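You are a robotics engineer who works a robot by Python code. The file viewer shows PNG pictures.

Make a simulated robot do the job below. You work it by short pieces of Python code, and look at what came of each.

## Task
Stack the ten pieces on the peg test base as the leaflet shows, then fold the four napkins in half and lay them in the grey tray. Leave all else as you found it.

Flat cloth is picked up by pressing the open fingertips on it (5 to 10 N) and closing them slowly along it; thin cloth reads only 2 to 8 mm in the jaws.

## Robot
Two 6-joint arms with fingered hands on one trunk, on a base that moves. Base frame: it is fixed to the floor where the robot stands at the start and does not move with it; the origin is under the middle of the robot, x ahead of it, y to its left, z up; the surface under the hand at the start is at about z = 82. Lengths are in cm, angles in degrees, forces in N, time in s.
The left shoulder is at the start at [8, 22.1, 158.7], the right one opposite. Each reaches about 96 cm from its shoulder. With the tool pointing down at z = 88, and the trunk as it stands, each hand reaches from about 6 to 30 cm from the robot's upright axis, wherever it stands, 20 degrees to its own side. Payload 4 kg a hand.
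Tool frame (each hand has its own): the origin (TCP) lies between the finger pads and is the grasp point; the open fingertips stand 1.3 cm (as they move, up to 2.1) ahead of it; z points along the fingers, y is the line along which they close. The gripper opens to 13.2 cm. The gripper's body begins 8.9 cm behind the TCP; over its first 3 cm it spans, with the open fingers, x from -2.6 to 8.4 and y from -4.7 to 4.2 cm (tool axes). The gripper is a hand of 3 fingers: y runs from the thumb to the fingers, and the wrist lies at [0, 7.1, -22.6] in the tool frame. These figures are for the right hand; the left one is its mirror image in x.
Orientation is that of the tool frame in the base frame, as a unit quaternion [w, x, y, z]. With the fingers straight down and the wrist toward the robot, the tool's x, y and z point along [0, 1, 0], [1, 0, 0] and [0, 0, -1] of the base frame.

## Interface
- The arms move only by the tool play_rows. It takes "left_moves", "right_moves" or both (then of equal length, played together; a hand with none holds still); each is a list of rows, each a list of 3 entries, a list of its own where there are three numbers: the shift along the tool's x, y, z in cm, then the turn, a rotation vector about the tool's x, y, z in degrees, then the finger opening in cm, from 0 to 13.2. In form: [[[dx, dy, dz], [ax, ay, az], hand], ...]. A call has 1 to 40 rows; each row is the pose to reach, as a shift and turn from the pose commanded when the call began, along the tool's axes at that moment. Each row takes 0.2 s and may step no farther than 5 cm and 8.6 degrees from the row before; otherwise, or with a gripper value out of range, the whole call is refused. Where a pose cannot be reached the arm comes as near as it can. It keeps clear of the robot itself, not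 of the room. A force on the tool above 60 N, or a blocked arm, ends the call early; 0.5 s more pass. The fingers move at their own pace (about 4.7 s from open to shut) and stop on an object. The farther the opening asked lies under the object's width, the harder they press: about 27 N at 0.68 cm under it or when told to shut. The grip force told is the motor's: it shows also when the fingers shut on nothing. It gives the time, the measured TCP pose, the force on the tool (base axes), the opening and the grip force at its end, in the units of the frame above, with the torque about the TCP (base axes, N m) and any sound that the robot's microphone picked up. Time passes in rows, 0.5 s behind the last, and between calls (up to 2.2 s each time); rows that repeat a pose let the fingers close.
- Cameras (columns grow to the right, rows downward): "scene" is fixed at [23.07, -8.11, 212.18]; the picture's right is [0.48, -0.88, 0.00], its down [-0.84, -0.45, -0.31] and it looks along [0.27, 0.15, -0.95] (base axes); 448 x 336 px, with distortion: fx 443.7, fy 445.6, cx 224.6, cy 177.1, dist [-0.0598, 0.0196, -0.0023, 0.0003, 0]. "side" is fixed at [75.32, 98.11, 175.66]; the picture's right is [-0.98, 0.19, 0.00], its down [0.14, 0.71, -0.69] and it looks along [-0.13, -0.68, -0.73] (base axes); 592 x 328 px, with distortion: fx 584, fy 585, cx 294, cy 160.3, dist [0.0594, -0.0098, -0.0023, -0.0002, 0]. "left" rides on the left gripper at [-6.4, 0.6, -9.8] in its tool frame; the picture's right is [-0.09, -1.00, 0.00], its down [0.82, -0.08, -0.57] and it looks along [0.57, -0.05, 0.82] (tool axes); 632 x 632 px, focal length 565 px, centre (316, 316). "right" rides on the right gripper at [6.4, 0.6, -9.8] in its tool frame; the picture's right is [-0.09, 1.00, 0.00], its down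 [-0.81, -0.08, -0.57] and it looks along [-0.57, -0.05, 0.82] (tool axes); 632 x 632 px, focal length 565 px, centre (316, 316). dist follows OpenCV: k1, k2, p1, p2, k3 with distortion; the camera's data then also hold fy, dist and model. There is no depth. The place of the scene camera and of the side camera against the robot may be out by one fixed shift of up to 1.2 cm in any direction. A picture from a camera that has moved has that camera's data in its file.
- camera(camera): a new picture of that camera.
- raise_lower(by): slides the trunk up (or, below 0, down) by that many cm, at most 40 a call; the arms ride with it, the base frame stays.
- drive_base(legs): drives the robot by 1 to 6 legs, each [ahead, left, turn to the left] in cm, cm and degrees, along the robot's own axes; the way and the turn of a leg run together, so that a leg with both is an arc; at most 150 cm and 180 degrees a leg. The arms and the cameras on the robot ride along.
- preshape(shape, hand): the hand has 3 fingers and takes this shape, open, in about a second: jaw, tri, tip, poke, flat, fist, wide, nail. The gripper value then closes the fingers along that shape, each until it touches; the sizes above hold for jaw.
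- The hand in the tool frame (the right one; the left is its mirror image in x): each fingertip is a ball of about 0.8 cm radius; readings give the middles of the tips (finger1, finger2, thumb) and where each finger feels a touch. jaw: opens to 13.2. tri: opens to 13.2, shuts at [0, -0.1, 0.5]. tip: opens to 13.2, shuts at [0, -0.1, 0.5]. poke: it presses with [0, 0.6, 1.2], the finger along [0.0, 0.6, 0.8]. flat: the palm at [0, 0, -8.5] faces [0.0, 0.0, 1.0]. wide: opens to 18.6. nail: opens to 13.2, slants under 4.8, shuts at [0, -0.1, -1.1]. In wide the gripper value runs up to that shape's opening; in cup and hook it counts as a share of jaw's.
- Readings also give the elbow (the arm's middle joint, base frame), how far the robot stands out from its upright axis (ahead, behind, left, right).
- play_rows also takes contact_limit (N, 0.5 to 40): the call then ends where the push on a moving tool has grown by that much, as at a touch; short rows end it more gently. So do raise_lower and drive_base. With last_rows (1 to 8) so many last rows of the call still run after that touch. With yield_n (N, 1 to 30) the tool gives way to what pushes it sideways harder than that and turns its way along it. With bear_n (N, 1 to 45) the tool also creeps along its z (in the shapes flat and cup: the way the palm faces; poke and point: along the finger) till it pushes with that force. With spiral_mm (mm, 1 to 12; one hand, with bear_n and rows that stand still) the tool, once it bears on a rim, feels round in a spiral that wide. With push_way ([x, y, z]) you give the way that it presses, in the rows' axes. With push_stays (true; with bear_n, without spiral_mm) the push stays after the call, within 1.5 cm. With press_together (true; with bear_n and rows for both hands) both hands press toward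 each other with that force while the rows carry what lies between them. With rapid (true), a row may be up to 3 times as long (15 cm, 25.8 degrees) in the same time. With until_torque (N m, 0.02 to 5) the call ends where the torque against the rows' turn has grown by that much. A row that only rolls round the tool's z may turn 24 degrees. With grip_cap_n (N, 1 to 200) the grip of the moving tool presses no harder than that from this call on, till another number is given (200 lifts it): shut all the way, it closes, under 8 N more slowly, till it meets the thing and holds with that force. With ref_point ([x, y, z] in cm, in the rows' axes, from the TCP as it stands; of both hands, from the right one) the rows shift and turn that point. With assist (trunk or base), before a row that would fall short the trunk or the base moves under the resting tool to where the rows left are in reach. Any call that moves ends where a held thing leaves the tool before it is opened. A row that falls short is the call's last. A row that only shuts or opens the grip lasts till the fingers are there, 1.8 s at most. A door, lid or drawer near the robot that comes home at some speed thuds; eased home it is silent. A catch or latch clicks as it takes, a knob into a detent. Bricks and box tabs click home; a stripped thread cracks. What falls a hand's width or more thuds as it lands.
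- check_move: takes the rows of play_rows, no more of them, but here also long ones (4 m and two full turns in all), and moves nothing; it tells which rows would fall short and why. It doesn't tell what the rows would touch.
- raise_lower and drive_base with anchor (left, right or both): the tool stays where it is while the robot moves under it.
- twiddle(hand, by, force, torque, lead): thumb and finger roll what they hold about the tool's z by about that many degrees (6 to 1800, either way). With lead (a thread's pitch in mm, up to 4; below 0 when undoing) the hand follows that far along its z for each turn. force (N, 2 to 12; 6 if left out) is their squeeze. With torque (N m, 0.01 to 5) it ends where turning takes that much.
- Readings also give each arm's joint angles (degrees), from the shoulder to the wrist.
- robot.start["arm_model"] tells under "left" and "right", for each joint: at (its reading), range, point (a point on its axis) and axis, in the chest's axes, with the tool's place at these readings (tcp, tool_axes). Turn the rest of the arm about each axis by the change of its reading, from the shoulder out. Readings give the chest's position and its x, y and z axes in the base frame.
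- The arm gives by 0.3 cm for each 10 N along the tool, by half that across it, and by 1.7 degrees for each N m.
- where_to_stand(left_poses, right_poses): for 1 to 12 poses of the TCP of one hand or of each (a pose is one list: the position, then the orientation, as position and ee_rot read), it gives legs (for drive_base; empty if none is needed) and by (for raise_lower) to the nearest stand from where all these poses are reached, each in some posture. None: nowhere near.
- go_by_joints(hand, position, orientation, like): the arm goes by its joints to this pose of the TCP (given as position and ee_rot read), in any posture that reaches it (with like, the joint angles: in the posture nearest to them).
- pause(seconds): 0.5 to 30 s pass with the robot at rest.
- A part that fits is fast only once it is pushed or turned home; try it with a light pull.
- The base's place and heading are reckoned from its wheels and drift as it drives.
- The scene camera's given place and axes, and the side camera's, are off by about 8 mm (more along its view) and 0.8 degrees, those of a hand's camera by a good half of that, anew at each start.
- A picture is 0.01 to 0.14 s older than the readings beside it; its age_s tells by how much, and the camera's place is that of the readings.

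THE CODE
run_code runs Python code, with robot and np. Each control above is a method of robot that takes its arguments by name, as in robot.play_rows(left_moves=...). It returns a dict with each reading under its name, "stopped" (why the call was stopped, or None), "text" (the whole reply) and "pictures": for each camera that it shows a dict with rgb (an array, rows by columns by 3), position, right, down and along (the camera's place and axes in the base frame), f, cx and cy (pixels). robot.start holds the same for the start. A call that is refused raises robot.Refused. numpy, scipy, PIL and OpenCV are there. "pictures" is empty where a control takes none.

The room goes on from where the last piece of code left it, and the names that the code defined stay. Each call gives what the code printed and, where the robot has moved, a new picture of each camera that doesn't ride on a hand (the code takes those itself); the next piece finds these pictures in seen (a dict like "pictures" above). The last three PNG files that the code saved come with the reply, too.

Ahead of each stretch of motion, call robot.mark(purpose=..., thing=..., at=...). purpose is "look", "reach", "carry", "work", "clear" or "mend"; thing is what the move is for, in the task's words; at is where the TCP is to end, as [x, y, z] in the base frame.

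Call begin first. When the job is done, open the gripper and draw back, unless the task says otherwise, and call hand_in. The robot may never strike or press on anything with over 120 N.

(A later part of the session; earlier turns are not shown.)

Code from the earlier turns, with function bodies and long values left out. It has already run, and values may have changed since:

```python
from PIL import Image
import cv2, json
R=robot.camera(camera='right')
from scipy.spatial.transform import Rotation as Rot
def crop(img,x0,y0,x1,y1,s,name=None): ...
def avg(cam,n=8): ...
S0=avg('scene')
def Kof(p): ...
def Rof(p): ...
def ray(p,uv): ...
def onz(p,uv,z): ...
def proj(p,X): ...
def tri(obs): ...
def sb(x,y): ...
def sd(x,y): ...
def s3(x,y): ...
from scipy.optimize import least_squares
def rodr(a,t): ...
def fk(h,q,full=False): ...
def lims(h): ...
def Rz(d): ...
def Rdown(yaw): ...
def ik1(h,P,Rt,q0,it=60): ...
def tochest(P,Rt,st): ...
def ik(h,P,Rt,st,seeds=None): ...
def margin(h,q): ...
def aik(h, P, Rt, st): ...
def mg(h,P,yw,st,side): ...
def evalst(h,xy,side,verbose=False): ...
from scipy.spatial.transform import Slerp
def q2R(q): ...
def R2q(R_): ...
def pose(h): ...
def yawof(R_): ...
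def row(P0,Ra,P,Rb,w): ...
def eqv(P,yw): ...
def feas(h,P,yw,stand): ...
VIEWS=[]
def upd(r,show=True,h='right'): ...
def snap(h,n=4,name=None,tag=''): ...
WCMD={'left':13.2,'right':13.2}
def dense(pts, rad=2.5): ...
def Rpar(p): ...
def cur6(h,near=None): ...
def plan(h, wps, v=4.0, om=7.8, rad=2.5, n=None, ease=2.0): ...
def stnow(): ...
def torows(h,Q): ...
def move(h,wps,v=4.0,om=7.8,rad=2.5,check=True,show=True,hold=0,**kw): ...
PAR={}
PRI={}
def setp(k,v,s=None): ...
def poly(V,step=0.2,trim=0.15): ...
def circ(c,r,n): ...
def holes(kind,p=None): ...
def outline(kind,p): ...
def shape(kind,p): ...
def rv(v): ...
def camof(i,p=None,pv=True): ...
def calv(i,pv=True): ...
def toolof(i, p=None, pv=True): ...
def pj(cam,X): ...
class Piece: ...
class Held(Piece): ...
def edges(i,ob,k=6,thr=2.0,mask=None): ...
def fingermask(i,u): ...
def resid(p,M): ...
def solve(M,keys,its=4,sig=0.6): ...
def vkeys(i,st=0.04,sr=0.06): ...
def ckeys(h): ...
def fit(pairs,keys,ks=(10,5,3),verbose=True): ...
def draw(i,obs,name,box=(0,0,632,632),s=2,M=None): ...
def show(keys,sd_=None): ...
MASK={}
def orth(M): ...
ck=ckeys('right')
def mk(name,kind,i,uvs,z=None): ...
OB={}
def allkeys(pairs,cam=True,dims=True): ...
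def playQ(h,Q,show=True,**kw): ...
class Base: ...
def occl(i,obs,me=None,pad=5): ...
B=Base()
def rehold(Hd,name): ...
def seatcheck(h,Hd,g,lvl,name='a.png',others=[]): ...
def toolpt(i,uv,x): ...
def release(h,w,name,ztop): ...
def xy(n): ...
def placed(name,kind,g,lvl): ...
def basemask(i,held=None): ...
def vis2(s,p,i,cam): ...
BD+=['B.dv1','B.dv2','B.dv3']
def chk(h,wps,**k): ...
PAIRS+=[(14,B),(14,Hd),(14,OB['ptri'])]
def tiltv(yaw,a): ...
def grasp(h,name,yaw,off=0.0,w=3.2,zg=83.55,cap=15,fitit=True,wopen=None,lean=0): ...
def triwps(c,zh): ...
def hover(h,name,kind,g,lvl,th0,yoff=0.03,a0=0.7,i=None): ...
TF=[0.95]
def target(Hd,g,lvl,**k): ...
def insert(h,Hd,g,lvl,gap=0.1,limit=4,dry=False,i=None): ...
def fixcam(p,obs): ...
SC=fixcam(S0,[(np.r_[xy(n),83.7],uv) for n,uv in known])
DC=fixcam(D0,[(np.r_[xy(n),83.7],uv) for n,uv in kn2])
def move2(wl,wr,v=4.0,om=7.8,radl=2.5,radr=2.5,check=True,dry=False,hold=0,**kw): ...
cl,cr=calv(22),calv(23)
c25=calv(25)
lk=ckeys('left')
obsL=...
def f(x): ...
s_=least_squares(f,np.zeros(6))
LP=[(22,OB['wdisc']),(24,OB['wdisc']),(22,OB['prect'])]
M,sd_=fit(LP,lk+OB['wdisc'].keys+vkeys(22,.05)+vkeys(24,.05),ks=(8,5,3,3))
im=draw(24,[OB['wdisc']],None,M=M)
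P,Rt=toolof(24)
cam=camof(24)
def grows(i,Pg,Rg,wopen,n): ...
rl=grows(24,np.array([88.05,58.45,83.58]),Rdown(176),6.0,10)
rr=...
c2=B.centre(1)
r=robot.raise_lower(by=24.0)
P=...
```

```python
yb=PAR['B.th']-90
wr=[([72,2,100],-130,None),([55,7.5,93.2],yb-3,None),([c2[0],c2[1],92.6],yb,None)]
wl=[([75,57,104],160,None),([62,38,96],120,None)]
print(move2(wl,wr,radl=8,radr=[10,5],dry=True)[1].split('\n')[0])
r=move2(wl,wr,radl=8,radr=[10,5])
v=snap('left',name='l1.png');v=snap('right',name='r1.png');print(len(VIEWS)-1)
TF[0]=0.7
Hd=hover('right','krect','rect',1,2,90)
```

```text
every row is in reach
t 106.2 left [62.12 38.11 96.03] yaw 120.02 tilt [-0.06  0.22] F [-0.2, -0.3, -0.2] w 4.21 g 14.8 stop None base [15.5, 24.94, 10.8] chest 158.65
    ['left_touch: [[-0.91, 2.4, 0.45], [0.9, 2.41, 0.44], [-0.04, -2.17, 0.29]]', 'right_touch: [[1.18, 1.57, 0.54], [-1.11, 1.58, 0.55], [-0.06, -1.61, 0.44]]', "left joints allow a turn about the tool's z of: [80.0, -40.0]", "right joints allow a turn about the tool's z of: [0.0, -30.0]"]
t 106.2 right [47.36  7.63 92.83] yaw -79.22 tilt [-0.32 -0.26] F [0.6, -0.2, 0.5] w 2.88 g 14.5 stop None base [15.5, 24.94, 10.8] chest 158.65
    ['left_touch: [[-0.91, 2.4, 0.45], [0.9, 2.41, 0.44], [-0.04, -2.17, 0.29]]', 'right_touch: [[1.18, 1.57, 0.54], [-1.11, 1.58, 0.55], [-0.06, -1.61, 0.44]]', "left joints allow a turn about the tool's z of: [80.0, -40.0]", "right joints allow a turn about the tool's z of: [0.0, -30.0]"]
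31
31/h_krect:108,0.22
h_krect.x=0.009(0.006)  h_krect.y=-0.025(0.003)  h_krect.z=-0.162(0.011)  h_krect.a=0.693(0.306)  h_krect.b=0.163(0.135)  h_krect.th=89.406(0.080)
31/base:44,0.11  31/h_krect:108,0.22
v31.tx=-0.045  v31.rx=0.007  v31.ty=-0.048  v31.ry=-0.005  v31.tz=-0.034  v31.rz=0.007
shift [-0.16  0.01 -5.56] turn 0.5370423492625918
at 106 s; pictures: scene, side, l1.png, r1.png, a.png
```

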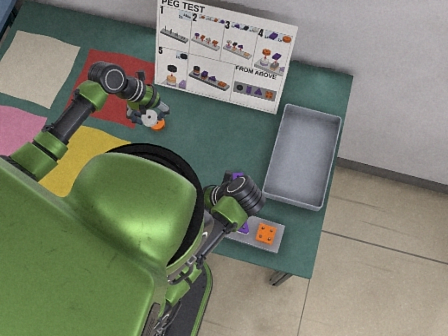

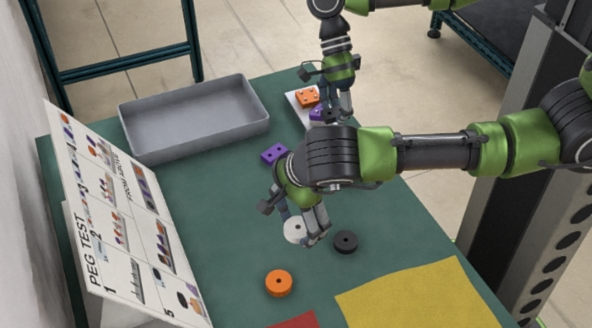

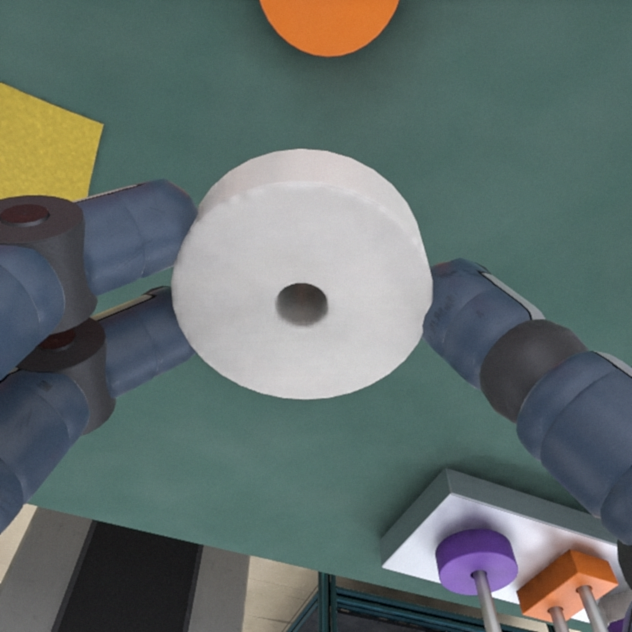

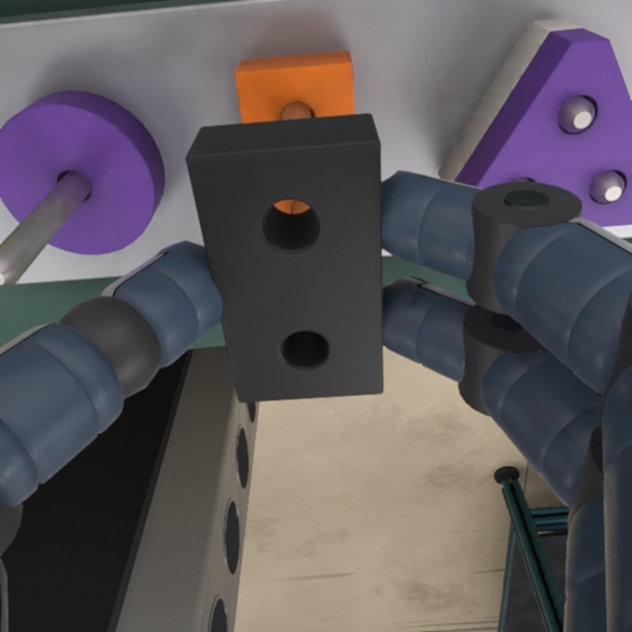

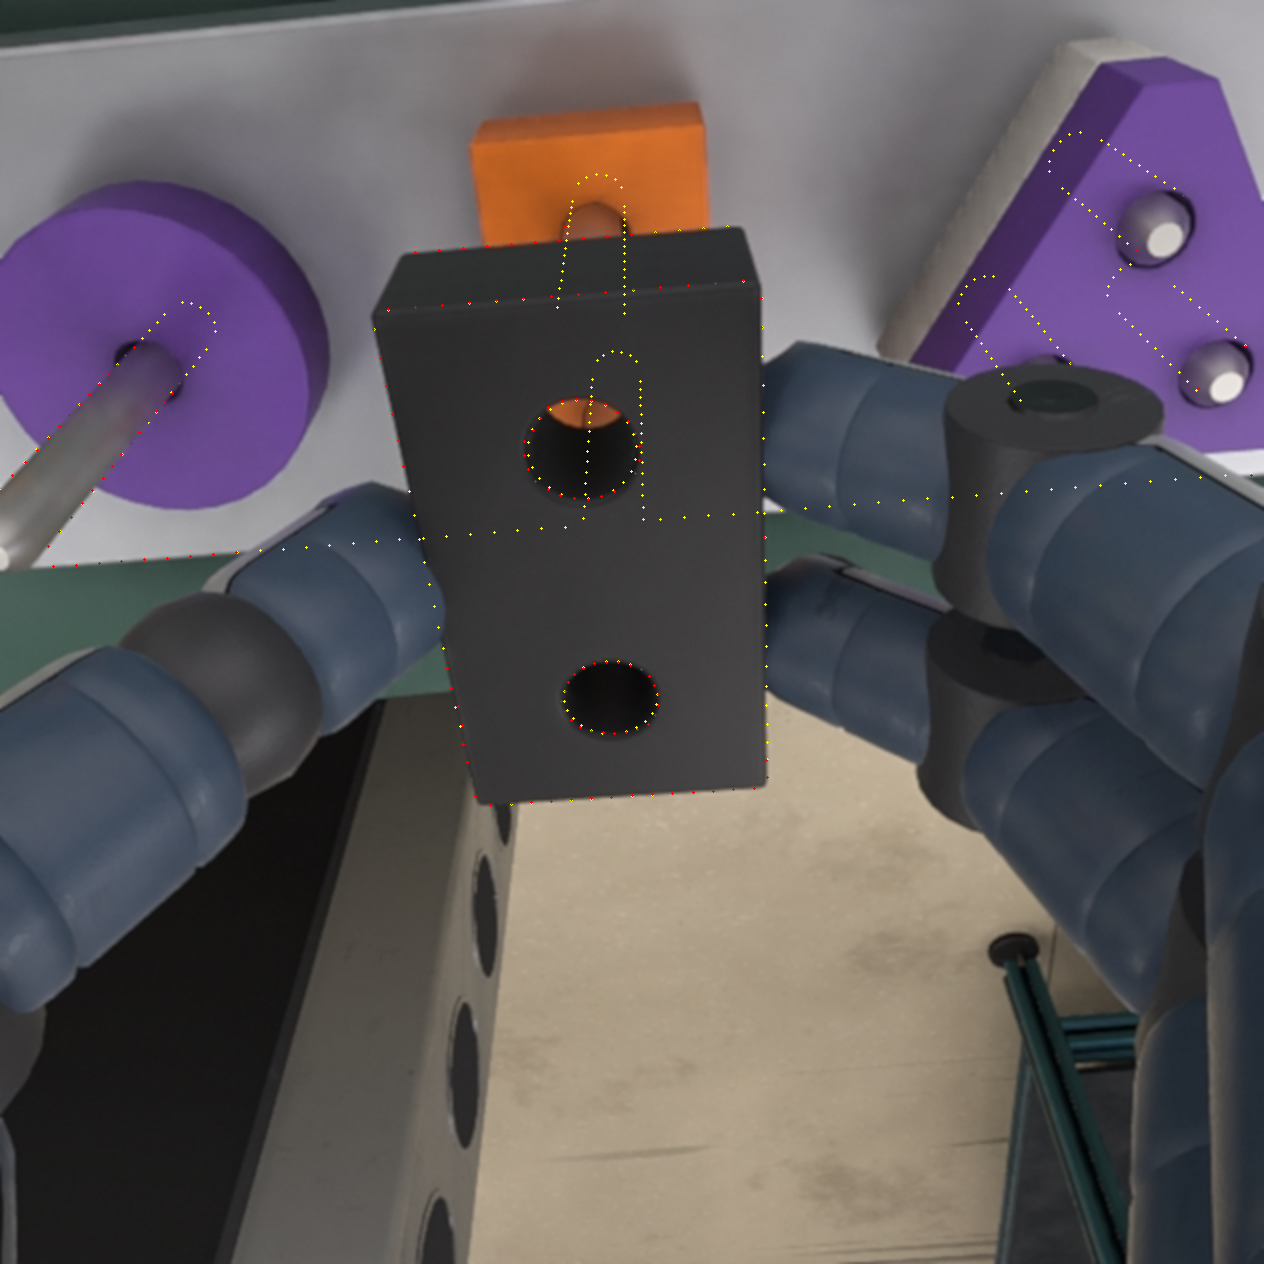

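```python
_pts=Base.pts
def pts2(s,p,i,cam):
    X,T,g=_pts(s,p,i,cam);Xs=[X];Ts=[T];gs=[g]
    for j,(q,h,gg) in enumerate(s.pegs(p)):
        a,t=circ(q[:2],p['B.rt'],12);Xs.append(np.c_[a,np.full(12,q[2]+(4-gg)*p['B.hp']+p['B.hx'])]);Ts.append(np.c_[t,np.zeros(12)]);gs.append(np.full(12,50+j))
    return np.vstack(Xs),np.vstack(Ts),np.concatenate(gs)
def vis3(s,p,i,cam):
    ok=vis2(s,p,i,cam);g=s.pts(p,i,cam)[2];return ok|(g>=50)
Base.pts=pts2;Base.vis=vis3
setp('B.rt',0.21,0.05);setp('B.hp',1.6,0.05);setp('B.hx',0.55,0.2)
BD+=['B.rt','B.hp','B.hx']
PAIRS+=[(31,B),(17,B)]
M,sd_=fit(PAIRS,allkeys(PAIRS)+BD,ks=(4,3,3),verbose=False);show(ck+B.keys+BD+vkeys(31)+vkeys(17)+vkeys(11))
M,sd_=fit([(31,Hd)],Hd.keys,ks=(4,3));show(Hd.keys)
M=[edges(31,B,3,mask=MASK[(31,'base')])];_=draw(31,[B],'a.png',box=(0,0,632,316),M=M)
r=insert('right',Hd,1,2,gap=0.08)
v=snap('right',name='r1.png');print(len(VIEWS)-1)
```

```text
right.tx=0.330  right.ty=0.213  right.tz=0.714  right.rx=-0.129  right.ry=0.101  right.rz=-0.285  B.x=45.913  B.y=14.302  B.th=10.707  B.t=2.095  B.w=4.258  B.u0=4.375  B.r=0.394  B.du1=0.016  B.du2=-0.318  B.du3=-1.288  B.dv1=-0.035  B.dv2=-0.026  B.dv3=-0.022  B.rt=0.201  B.hp=1.651  B.hx=0.412  v31.tx=-0.043  v31.rx=-0.010  v31.ty=-0.031  v31.ry=-0.011  v31.tz=-0.021  v31.rz=-0.034  v17.tx=0.045  v17.rx=0.008  v17.ty=-0.055  v17.ry=0.001  v17.tz=0.033  v17.rz=0.009  v11.tx=0.031  v11.rx=0.046  v11.ty=0.031  v11.ry=0.051  v11.tz=-0.002  v11.rz=0.001
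31/h_krect:108,0.22
h_krect.x=-0.009  h_krect.y=-0.015  h_krect.z=-0.153  h_krect.a=0.731  h_krect.b=0.168  h_krect.th=89.364
shift [-0.17  0.01] turn 0.60 tilt [-0.27 -0.31  0.6 ] z now 92.81 tip 90.99 seat 87.24
t 110.0 right [47.22  7.67 87.43] yaw -78.75 tilt [ 0.16 -0.45] F [0.0, -0.1, 0.3] w 2.88 g 15.0 stop None base [15.5, 24.94, 10.8] chest 158.65
    ['left_touch: [[-0.96, 2.41, 0.51], [0.89, 2.38, 0.49], [-0.04, -2.23, 0.29]]', 'right_touch: [[1.17, 1.6, 0.41], [-1.08, 1.57, 0.51], [0.0, -1.6, 0.37]]', "right joints allow a turn about the tool's z of: [10.0, -60.0]"]
left to go 0.19 lateral [0.07 0.06]
32
at 110 s; pictures: scene, side, a.png, r1.png
```

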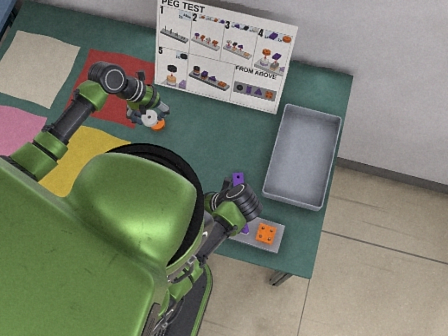

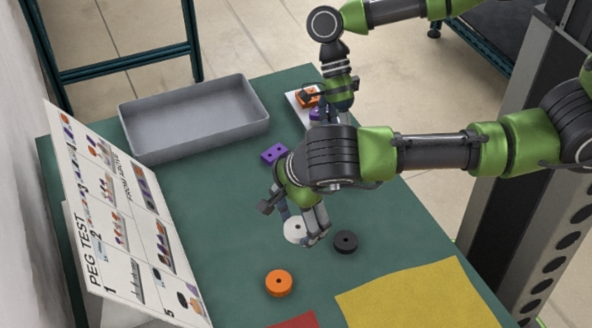

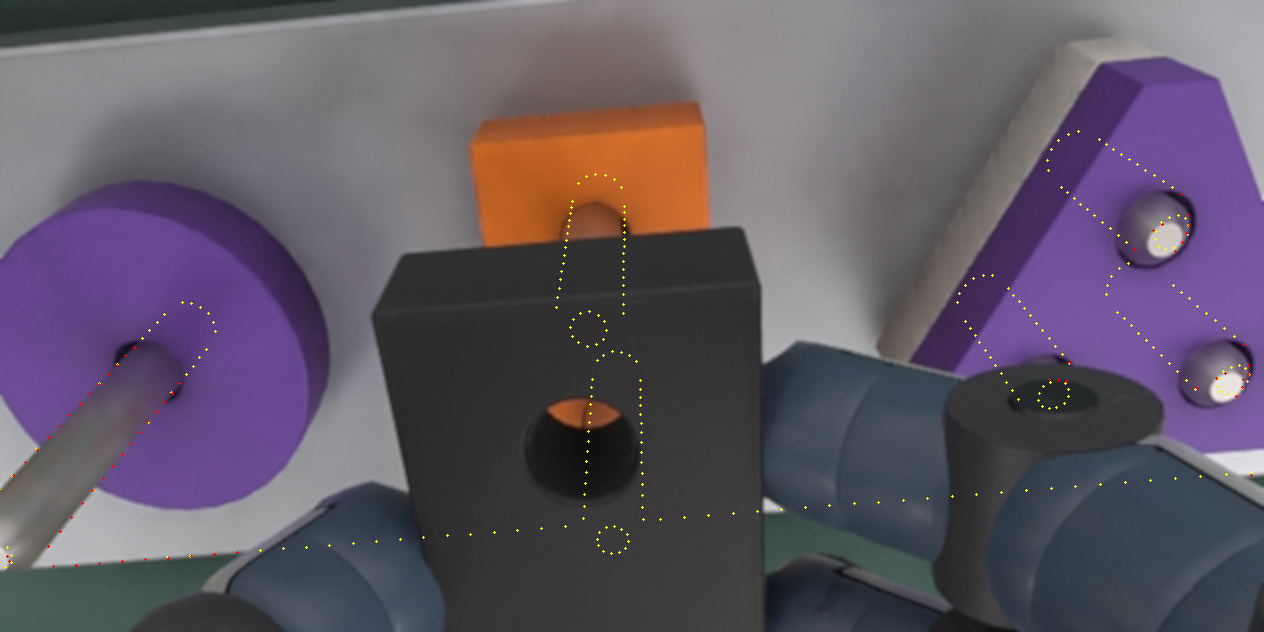

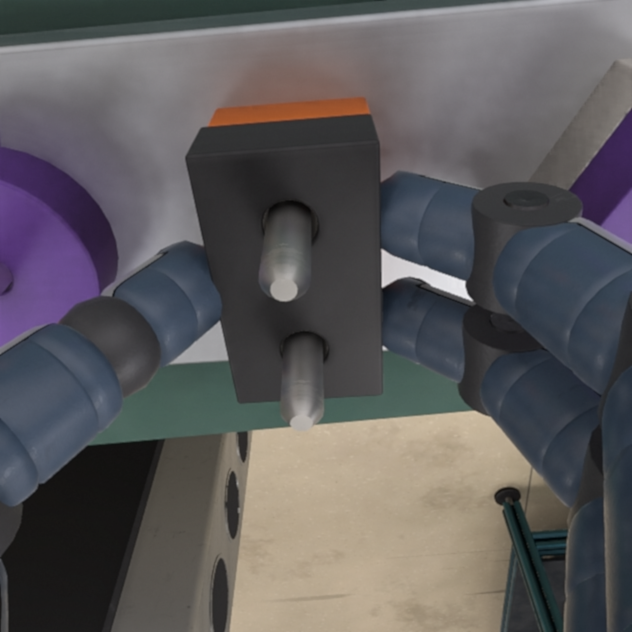

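```python
def release(h,w,name,ztop,dz=0.0):
    c=cur6(h)
    robot.mark(purpose='clear',thing=name,at=[float(c[0]),float(c[1]),ztop])
    r=robot.play_rows(**{h+'_moves':([[[0,0,dz],[0,0,0],WCMD[h]]] if dz else [])+[[[0,0,dz],[0,0,0],w]]*2});WCMD[h]=w;upd(r,True,h);return cur6(h)
placed('krect','rect',1,2)
c=release('right',3.8,'black bar',91.5,dz=0.12)
yw=PAR['prect.th']-90
robot.mark(purpose='reach',thing='purple bar',at=[*xy('prect'),83.55])
wps=[([c[0],c[1],91.5],c[3],3.8),([*xy('prect'),90],yw,4.6),([*xy('prect'),86.5],yw,4.6)]
print(chk('right',wps,rad=[1.8,3]))
r=move('right',wps,rad=[1.8,3])
v=snap('right',name='r1.png');print(len(VIEWS)-1)
r=grasp('right','prect',lambda th:th-90,off=0.0,w=3.2)
```

```text
t 111.3 right [47.24  7.62 87.27] yaw -78.75 tilt [ 0.16 -0.45] F [0.9, -0.1, 0.9] w 3.74 g 0.3 stop None base [15.5, 24.94, 10.8] chest 158.65
    ['left_mean force: [-0.2, -0.77, 0.25]', 'left_touch: [[-0.9, 2.45, 0.54], [0.89, 2.39, 0.56], [-0.01, -2.22, 0.4]]', 'right_mean force: [0.89, 0.03, 0.97]', "right joints allow a turn about the tool's z of: [10.0, -70.0]"]
ok
t 113.2 right [60.73  7.86 86.5 ] yaw -57.73 tilt [-0.25  0.05] F [0.8, -0.5, 1.2] w 4.64 g 0.0 stop None base [15.5, 24.94, 10.8] chest 158.65
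    ['left_touch: [[-0.91, 2.42, 0.42], [0.98, 2.35, 0.59], [-0.02, -2.18, 0.27]]', "right joints allow a turn about the tool's z of: [110.0, -230.0]"]
33
33/prect:134,0.20
prect.x=60.783  prect.y=7.815  prect.th=32.273
shift [ 0.05 -0.05 -2.95] turn 0.02
t 115.3 right [60.91  7.8  83.51] yaw -57.84 tilt [ 0.39 -0.12] F [0.4, 0.2, 0.3] w 4.36 g 0.1 stop None base [15.5, 24.94, 10.8] chest 158.65
    ['left_touch: [[-0.95, 2.33, 0.51], [0.93, 2.43, 0.54], [-0.03, -2.13, 0.25]]', "right joints allow a turn about the tool's z of: [110.0, -240.0]"]
t 116.4 right [60.87  7.82 83.52] yaw -57.84 tilt [ 0.39 -0.12] F [0.7, -0.1, 0.5] w 2.74 g 14.5 stop None base [15.5, 24.94, 10.8] chest 158.65
    ['left_mean force: [0.75, -0.11, 0.19]', 'left_touch: [[-0.9, 2.33, 0.44], [0.87, 2.4, 0.53], [0.05, -2.21, 0.32]]', 'right_mean force: [0.41, -0.01, 0.5]', 'right_touch: [[1.08, 1.68, 0.47], [-1.21, 1.63, 0.51], [-0.05, -1.47, 0.38]]', "right joints allow a turn about the tool's z of: [110.0, -240.0]"]
[[1.19, 2.18, 0.46], [-1.14, 2.26, 0.66], [0.04, -2.1, 0.44]]
at 116 s; pictures: scene, side, r1.png, a.png
```

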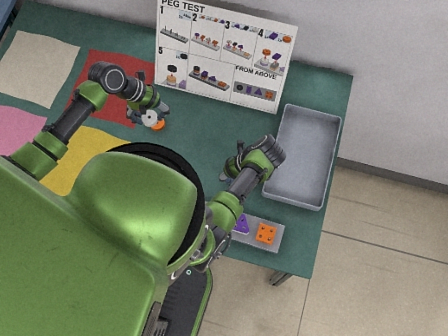

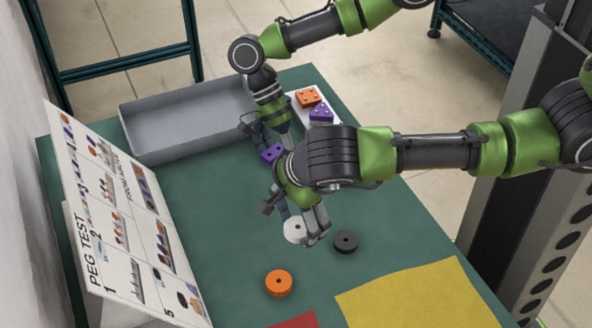

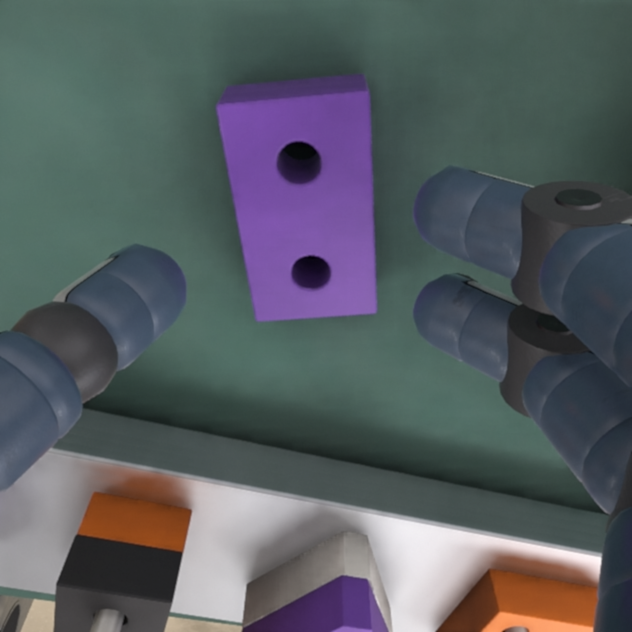

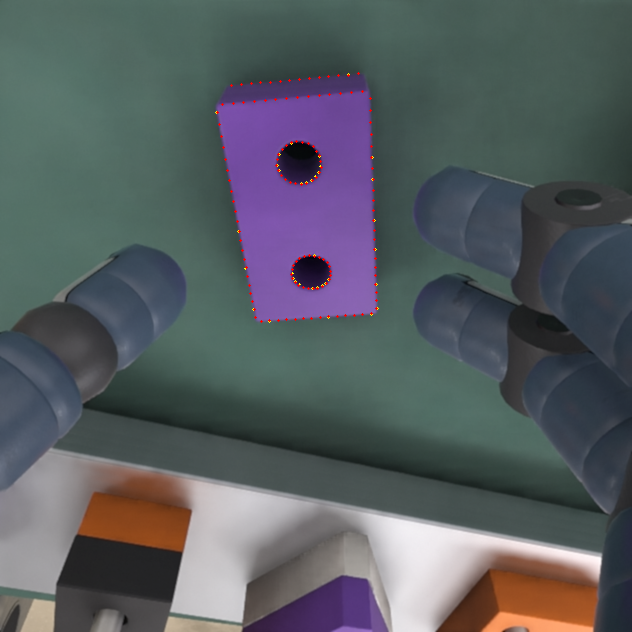

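```python
c1=B.centre(0)
Hw=Held('h_wdisc','disc',[0,0.2,-0.15],0)
basemask(30,Hw)
LP+=[(26,OB['wdisc']),(30,B),(30,Hw),(28,Hw)]
PRI['wdisc.x']=(87.9,0.3);PRI['wdisc.y']=(58.38,0.3)
for k in lk[:3]: PRI[k]=(0,0.5)
M,sd_=fit([(30,Hw)],Hw.keys,ks=(14,8,4));basemask(30,Hw)
M,sd_=fit(LP,lk+OB['wdisc'].keys+Hw.keys+sum([vkeys(i,.05) for i in (22,24,26,28,30)],[]),ks=(8,5,3,3));show(lk+OB['wdisc'].keys+Hw.keys,sd_)
robot.mark(purpose='carry',thing='white disc',at=[float(c1[0]),float(c1[1]),87.3])
pl=c1[:2]-Rdown(105)[:2,1]*0.2
wps=[([47.5,20,94.2],107,None),([pl[0],pl[1],94.0],105,None)]
print(chk('left',wps+[([pl[0],pl[1],87.3],105,None)],rad=[4,0.5]))
r=move('left',wps,rad=4)
v=snap('left',name='l1.png');i=len(VIEWS)-1;print(i)
basemask(i,Hw);LP+=[(i,B),(i,Hw)]
M,sd_=fit(LP,lk+OB['wdisc'].keys+Hw.keys+sum([vkeys(j,.05) for j in (22,24,26,28,30,i)],[]),ks=(8,5,3,3));show(lk+OB['wdisc'].keys+Hw.keys+vkeys(i,.05)+vkeys(30,.05),sd_)
draw(i,[B,Hw],'a.png',M=M);rows=insert('left',Hw,0,2,dry=True)
```

```text
30/h_wdisc:88,0.17
22/wdisc:71,0.28  24/wdisc:107,0.11  22/prect:112,0.20  26/wdisc:117,0.16  30/base:61,0.08  30/h_wdisc:89,0.59  28/h_wdisc:94,0.48
left.tx=0.238(0.104)  left.ty=-0.041(0.057)  left.tz=1.207(0.051)  left.rx=-0.402(0.062)  left.ry=-0.179(0.103)  left.rz=0.105(0.088)  wdisc.x=88.270(0.089)  wdisc.y=58.326(0.064)  h_wdisc.x=0.080(0.064)  h_wdisc.y=0.023(0.090)  h_wdisc.z=-0.178(0.035)  h_wdisc.a=-0.360(0.177)  h_wdisc.b=0.384(0.136)
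ok
t 119.6 left [45.89 14.19 93.95] yaw 104.95 tilt [ 0.03 -0.23] F [1.0, 0.1, -0.2] w 4.21 g 15.7 stop None base [15.5, 24.94, 10.8] chest 158.65
    ['left_touch: [[-1.06, 2.44, 0.46], [0.85, 2.41, 0.52], [0.02, -2.2, 0.32]]', 'right_touch: [[1.14, 1.74, 0.52], [-1.21, 1.71, 0.46], [-0.02, -1.46, 0.4]]', "left joints allow a turn about the tool's z of: [110.0, -10.0]"]
34
22/wdisc:71,0.28  24/wdisc:107,0.11  22/prect:112,0.21  26/wdisc:117,0.17  30/base:61,0.13  30/h_wdisc:90,0.47  28/h_wdisc:93,0.61  34/base:67,0.14  34/h_wdisc:87,0.52
left.tx=0.204(0.055)  left.ty=-0.108(0.039)  left.tz=1.162(0.034)  left.rx=-0.439(0.052)  left.ry=-0.149(0.076)  left.rz=0.061(0.059)  wdisc.x=88.240(0.050)  wdisc.y=58.394(0.044)  h_wdisc.x=0.011(0.040)  h_wdisc.y=0.067(0.045)  h_wdisc.z=-0.182(0.028)  h_wdisc.a=-0.367(0.152)  h_wdisc.b=0.402(0.117)  v34.tx=0.033(0.039)  v34.rx=0.002(0.056)  v34.ty=0.012(0.041)  v34.ry=0.023(0.055)  v34.tz=-0.004(0.028)  v34.rz=0.010(0.054)  v30.tx=-0.003(0.039)  v30.rx=-0.008(0.054)  v30.ty=-0.071(0.039)  v30.ry=-0.017(0.054)  v30.tz=0.027(0.040)  v30.rz=0.039(0.053)
shift [0.02 0.04] turn 0.00 tilt [ 0.02 -0.22 -0.  ] z now 93.95 tip 92.56 seat 87.21
at 120 s; pictures: scene, side, l1.png, a.png
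```

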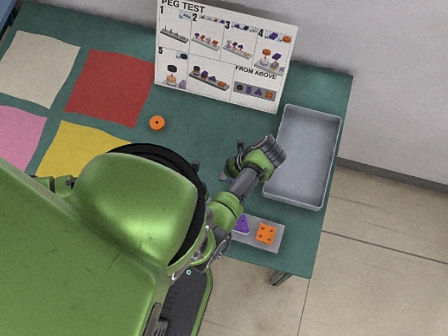

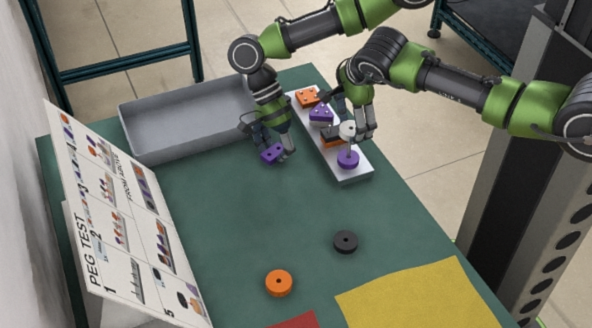

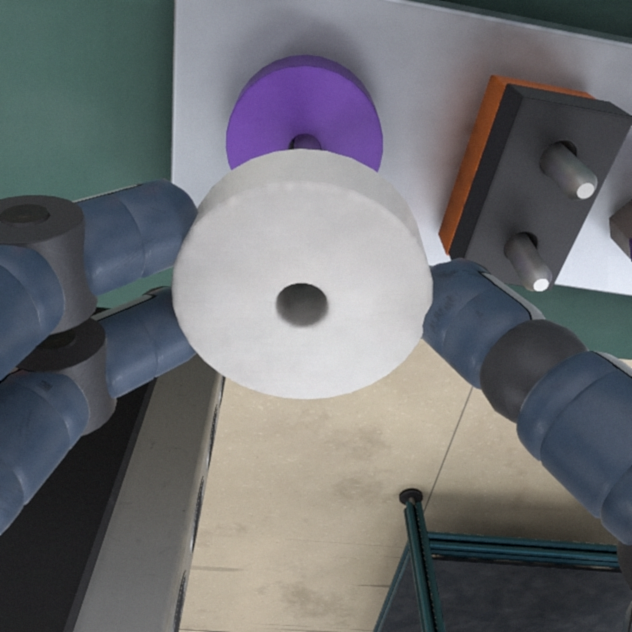

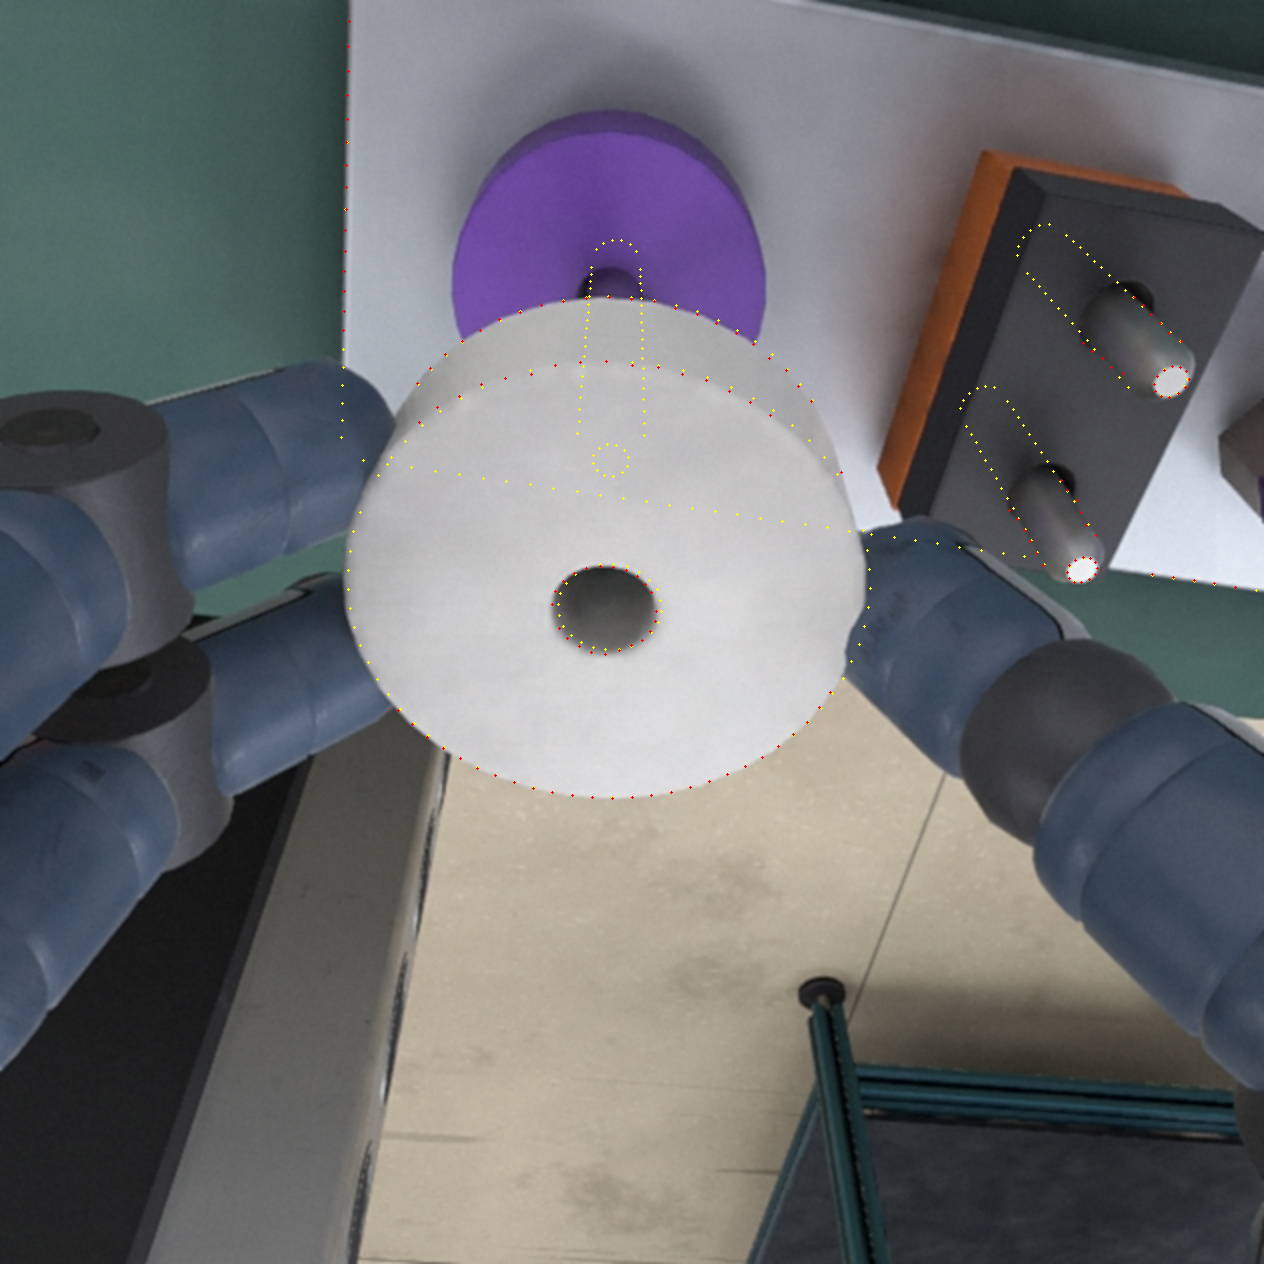

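```python
M,sd_=fit([(34,Hw)],Hw.keys,ks=(4,3,3));show(Hw.keys)
r=insert('left',Hw,0,2,gap=0.06)
v=snap('left',name='l1.png');print(len(VIEWS)-1)
```

```text
34/h_wdisc:94,0.19
h_wdisc.x=0.024  h_wdisc.y=0.120  h_wdisc.z=-0.194  h_wdisc.a=0.809  h_wdisc.b=-0.006
shift [ 0.04 -0.  ] turn 0.00 tilt [ 0.74  0.27 -0.  ] z now 93.95 tip 92.55 seat 87.20
t 123.9 left [45.92 14.26 87.21] yaw 104.95 tilt [-0.01  0.92] F [0.7, -0.1, 0.9] w 4.21 g 14.6 stop None base [15.5, 24.94, 10.8] chest 158.65
    ['left_touch: [[-0.99, 2.45, 0.51], [0.95, 2.35, 0.51], [0.01, -2.14, 0.28]]', 'right_touch: [[1.1, 1.63, 0.51], [-1.25, 1.73, 0.5], [0.03, -1.56, 0.38]]', "left joints allow a turn about the tool's z of: [130.0, -10.0]"]
left to go 0.01 lateral [-0.05  0.06]
35
at 124 s; pictures: scene, side, l1.png
```

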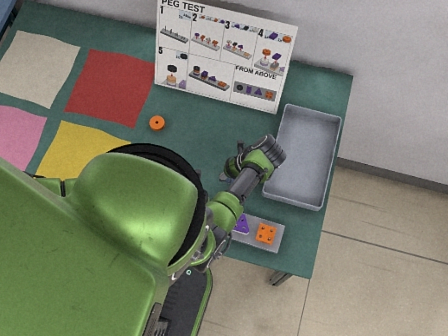

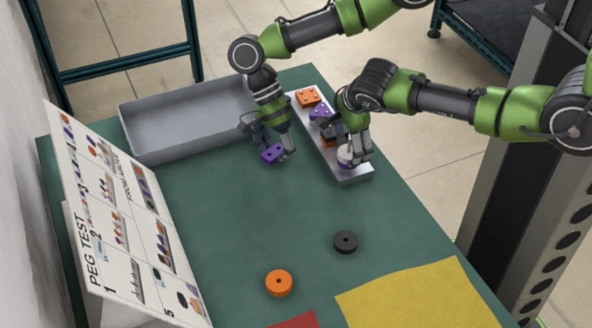

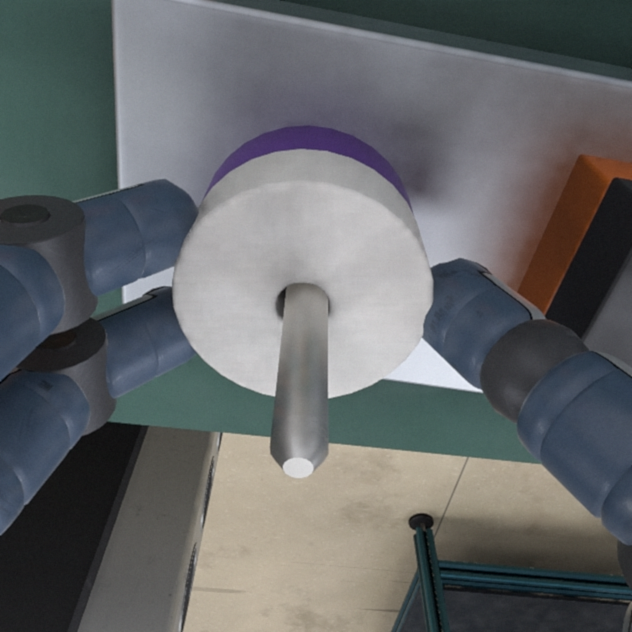

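```python
placed('wdisc','disc',0,2)
c=release('left',5.3,'white disc',93.5)
robot.mark(purpose='reach',thing='orange disc',at=[*xy('odisc'),83.55])
wps=[([c[0],c[1],94],c[3],5.3),([56,27,94],105,6.0),([*xy('odisc'),90.5],105,6.4),([*xy('odisc'),86.8],105,6.4)]
r=move('left',wps,rad=[1.5,5,3])
v=snap('left',name='l1.png');print(len(VIEWS)-1)
r=grasp('left','odisc',105,off=-0.05,w=4.8,zg=83.55,wopen=5.8)
c=cur6('right');c2=B.centre(1)
robot.mark(purpose='carry',thing='purple bar',at=[float(c2[0]),float(c2[1]),88.9])
r=move('right',[([c[0],c[1],87.5],c[3],None),([54.5,8,92.6],yb+4,None),([c2[0],c2[1],92.6],yb,None)],rad=[3,4])
v=snap('right',name='r1.png');print(len(VIEWS)-1)
Hd=hover('right','prect','rect',1,3,90)
```

```text
t 125.1 left [45.91 14.25 87.19] yaw 104.95 tilt [-0.01  0.92] F [0.8, -0.7, 0.5] w 5.22 g 0.1 stop None base [15.5, 24.94, 10.8] chest 158.65
    ['left_mean force: [0.71, -0.35, 0.84]', 'right_mean force: [0.42, 0.23, 0.31]', 'right_touch: [[1.1, 1.64, 0.52], [-1.17, 1.67, 0.49], [-0.01, -1.5, 0.39]]', "left joints allow a turn about the tool's z of: [130.0, -10.0]"]
t 128.6 left [65.9  40.33 86.74] yaw 105.06 tilt [-0.13  0.1 ] F [0.7, -0.2, 0.5] w 6.3 g 0.0 stop None base [15.5, 24.94, 10.8] chest 158.65
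    ['right_touch: [[1.12, 1.63, 0.49], [-1.18, 1.74, 0.53], [-0.03, -1.45, 0.44]]', "left joints allow a turn about the tool's z of: [70.0, -60.0]"]
36
36/odisc:111,0.16
odisc.x=65.852  odisc.y=40.139
shift [-0.04 -0.24 -3.19] turn -0.03
t 131.0 left [65.91 39.98 83.53] yaw 105.06 tilt [-0.13  0.1 ] F [1.1, -0.3, -0.1] w 5.8 g 0.1 stop None base [15.5, 24.94, 10.8] chest 158.65
    ['right_touch: [[1.2, 1.5, 0.62], [-1.27, 1.62, 0.54], [0.05, -1.66, 0.39]]', "left joints allow a turn about the tool's z of: [40.0, -60.0]"]
t 132.4 left [65.89 39.98 83.51] yaw 105.06 tilt [-0.13  0.1 ] F [0.9, -0.3, -0.2] w 4.18 g 14.8 stop None base [15.5, 24.94, 10.8] chest 158.65
    ['left_mean force: [1.12, -0.39, 0.05]', 'left_touch: [[-1.0, 2.37, 0.5], [0.94, 2.33, 0.5], [-0.09, -2.21, 0.37]]', 'right_mean force: [0.49, 0.11, 0.36]', 'right_touch: [[1.09, 1.52, 0.56], [-1.19, 1.53, 0.51], [0.03, -1.62, 0.37]]', "left joints allow a turn about the tool's z of: [40.0, -60.0]"]
[[-1.26, 2.89, 0.41], [1.25, 2.81, 0.54], [0.04, -2.79, 0.32]]
t 134.3 right [47.17  7.61 92.67] yaw -78.86 tilt [0.09 0.24] F [1.2, 0.1, 0.3] w 2.7 g 14.7 stop None base [15.5, 24.94, 10.8] chest 158.65
    ['left_touch: [[-1.03, 2.44, 0.56], [0.97, 2.33, 0.45], [-0.13, -2.21, 0.33]]', 'right_touch: [[1.11, 1.48, 0.56], [-1.24, 1.66, 0.47], [-0.05, -1.56, 0.38]]', "right joints allow a turn about the tool's z of: [0.0, -30.0]"]
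37
37/h_prect:111,0.21
h_prect.x=-0.083(0.007)  h_prect.y=-0.045(0.003)  h_prect.z=-0.188(0.012)  h_prect.a=-0.895(0.282)  h_prect.b=-0.185(0.137)  h_prect.th=91.286(0.071)
37/base:55,0.28  37/h_prect:111,0.21
v37.tx=0.028  v37.rx=0.043  v37.ty=-0.065  v37.ry=0.041  v37.tz=0.003  v37.rz=0.122
shift [ 0.03  0.06 -3.87] turn -1.824716017509843
at 134 s; pictures: scene, side, l1.png, r1.png, a.png
```

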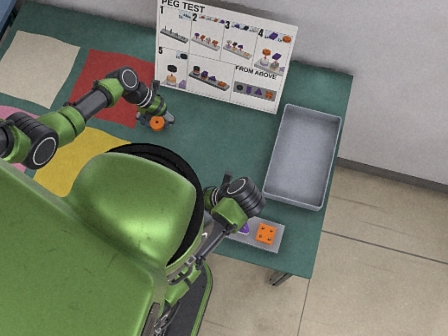

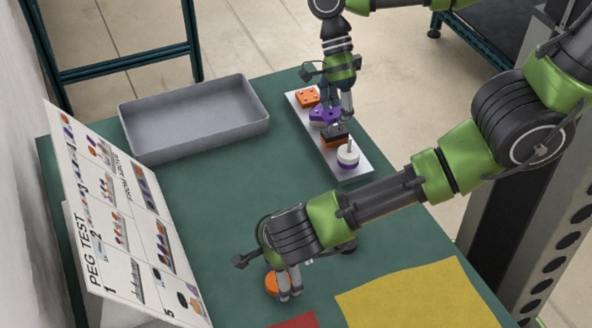

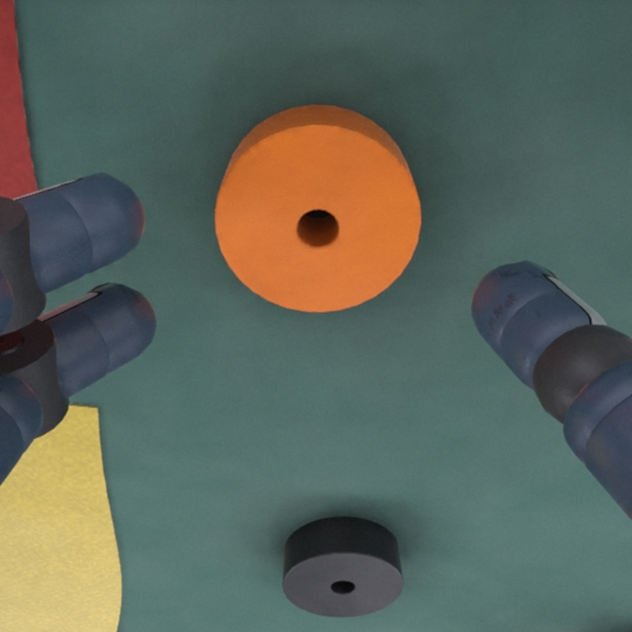

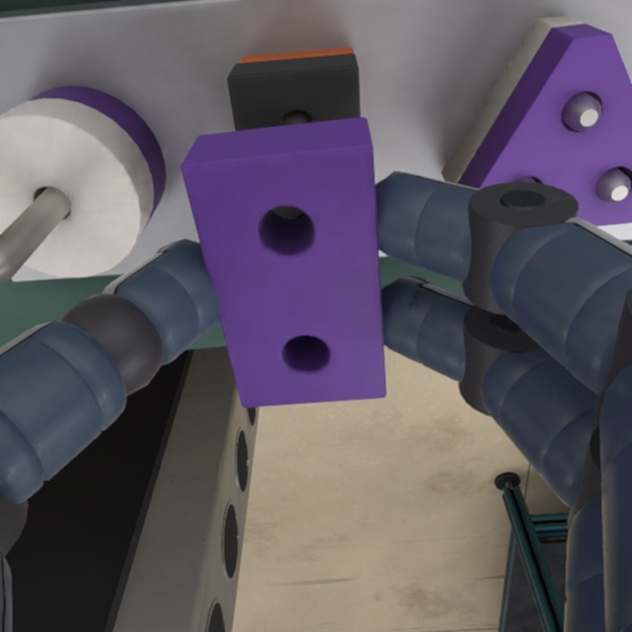

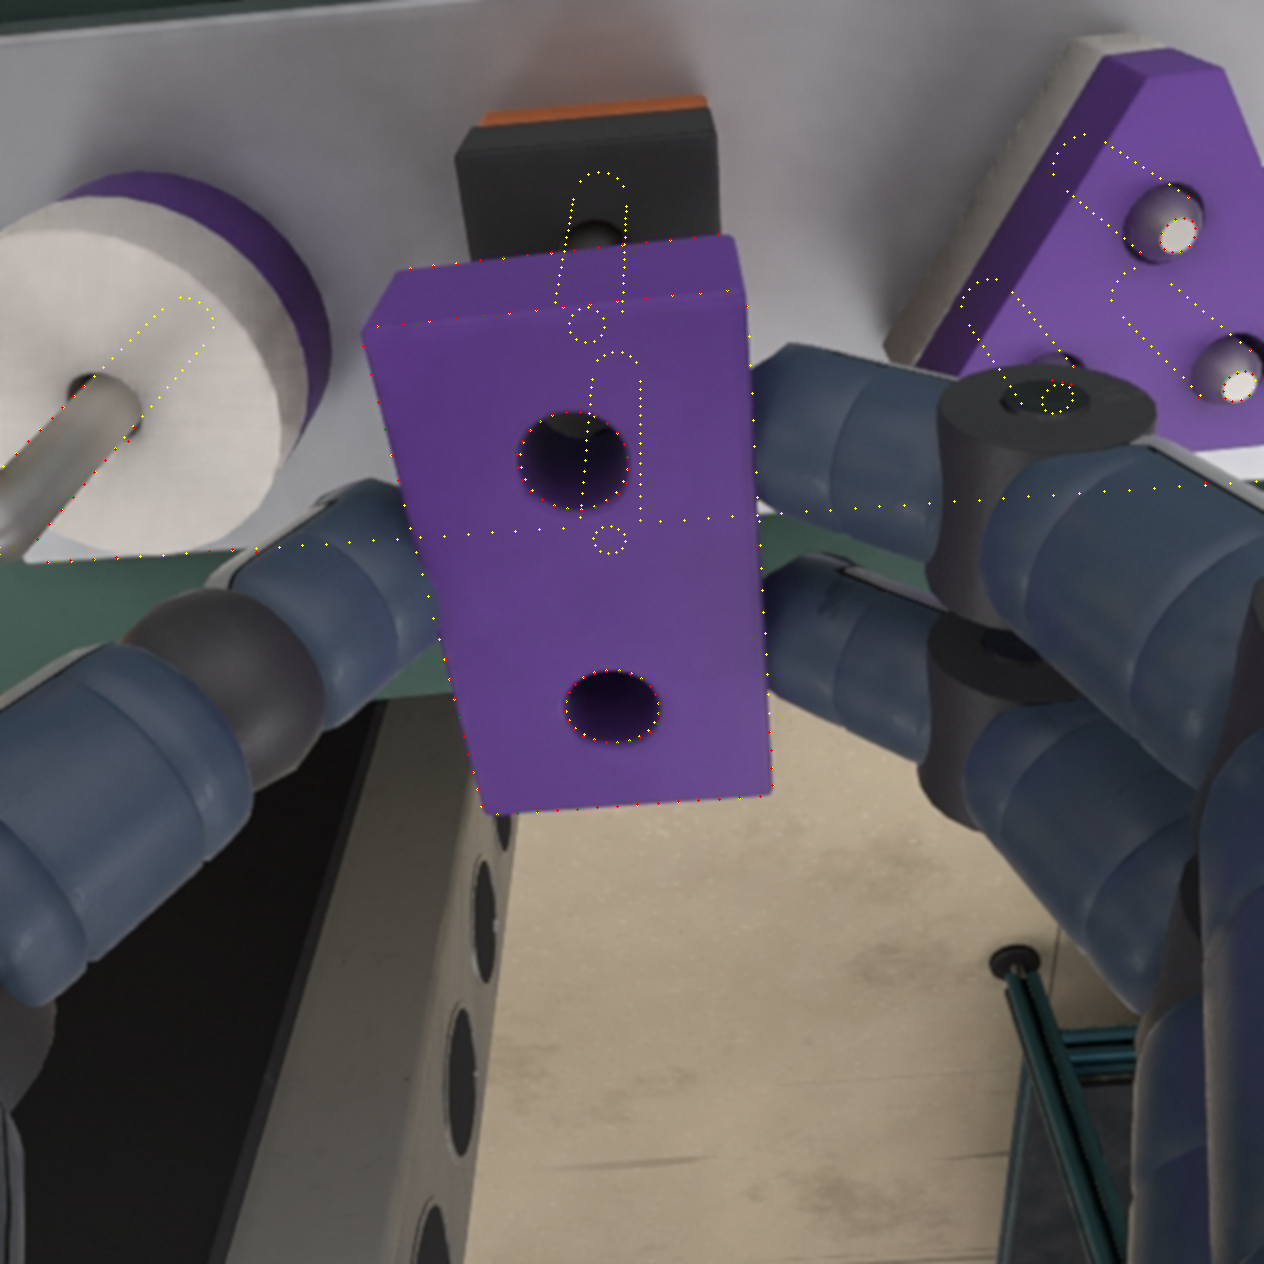

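```python
r=insert('right',Hd,1,3,gap=0.04)
v=snap('right',name='r1.png');print(len(VIEWS)-1)
# survey for the napkin part, from pictures already taken
TA=12.8;Aa=np.array([np.cos(np.radians(TA)),np.sin(np.radians(TA))]);Bb=np.array([-Aa[1],Aa[0]])
def ab(X): X=np.array(X)[...,:2];return np.stack([X@Aa,X@Bb],-1)
def xyab(a,b): return a*Aa+b*Bb
print('table corners',ab(onz(SC,[s3(1058,228),s3(75,5),[311.5,278]],82.1)),'near edge',ab(onz(SC,[s3(885,825),s3(0,582)],82.1)))
print('leg foot',ab(onz(SC,[[270.5,282],[274,286]],0)),'left leg?',ab(onz(SC,[s3(75,640),s3(0,600)],0)))
print('tray rim',ab(onz(SC,[s3(858,312),s3(1025,352),s3(970,627),s3(787,573)],87.0)))
print('rack foot right',ab(onz(R['pictures']['right'],[[427,437],[1,499]],0)))
print('rack behind',ab(onz(calv(13),[[354,537],[609,590]],0)),ab(onz(DC,[[433,33]],0)),'teal',ab(onz(DC,[[199,82],[67,113]],0)))
print('base corner/front',[onz(SC,[s3(515,880),s3(720,985),s3(395,1000)],z)[:,:2].round(1).tolist() for z in (20,25,30)])
print('blue thing',ab(onz(SC,[s3(72,0),s3(0,92)],82)))
Image.fromarray(np.hstack([cv2.resize(seen['scene']['rgb'],None,fx=2,fy=2,interpolation=cv2.INTER_CUBIC),cv2.resize(S0['rgb'],None,fx=2,fy=2,interpolation=cv2.INTER_CUBIC)])).save('a.png')
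```

```text
shift [0.03 0.06] turn -1.82 tilt [ 0.4  -0.01 -1.83] z now 92.67 tip 90.96 seat 88.81
t 137.3 right [47.19  7.63 88.85] yaw -80.71 tilt [-0.13  0.22] F [1.1, -0.1, 1.3] w 2.74 g 15.5 stop None base [15.5, 24.94, 10.8] chest 158.65
    ['left_touch: [[-0.99, 2.42, 0.46], [0.82, 2.22, 0.47], [-0.05, -2.27, 0.39]]', 'right_touch: [[1.11, 1.53, 0.5], [-1.2, 1.54, 0.53], [-0.03, -1.61, 0.38]]', "right joints allow a turn about the tool's z of: [10.0, -50.0]"]
left to go 0.04 lateral [-0.04  0.02]
38
table corners [[107.96 -33.48]
 [106.75  87.28]
 [ 38.6  -34.16]] near edge [[ 38.24 -29.18]
 [ 37.32  64.98]]
leg foot [[ 43.3  -28.92]
 [ 41.94 -30.96]] left leg? [[ 42.45  97.19]
 [ 45.27 112.42]]
tray rim [[ 88.82 -13.97]
 [ 89.05 -31.99]
 [ 58.4  -32.37]
 [ 58.93 -13.69]]
rack foot right [[  44.82 -139.12]
 [ -76.8  -126.4 ]]
rack behind [[ -78.95  -41.06]
 [ -79.16 -127.35]] [[ -79.19 -128.49]] teal [[  44.79 -140.05]
 [ 105.15 -142.64]]
base corner/front [[[22.0, 17.4], [23.3, -14.8], [-0.1, 23.8]], [[22.0, 16.7], [23.2, -14.7], [0.5, 23.0]], [[22.0, 16.1], [23.2, -14.5], [1.1, 22.2]]]
blue thing [[107.41  88.03]
 [ 92.86  90.95]]
at 137 s; pictures: scene, side, r1.png, a.png
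```

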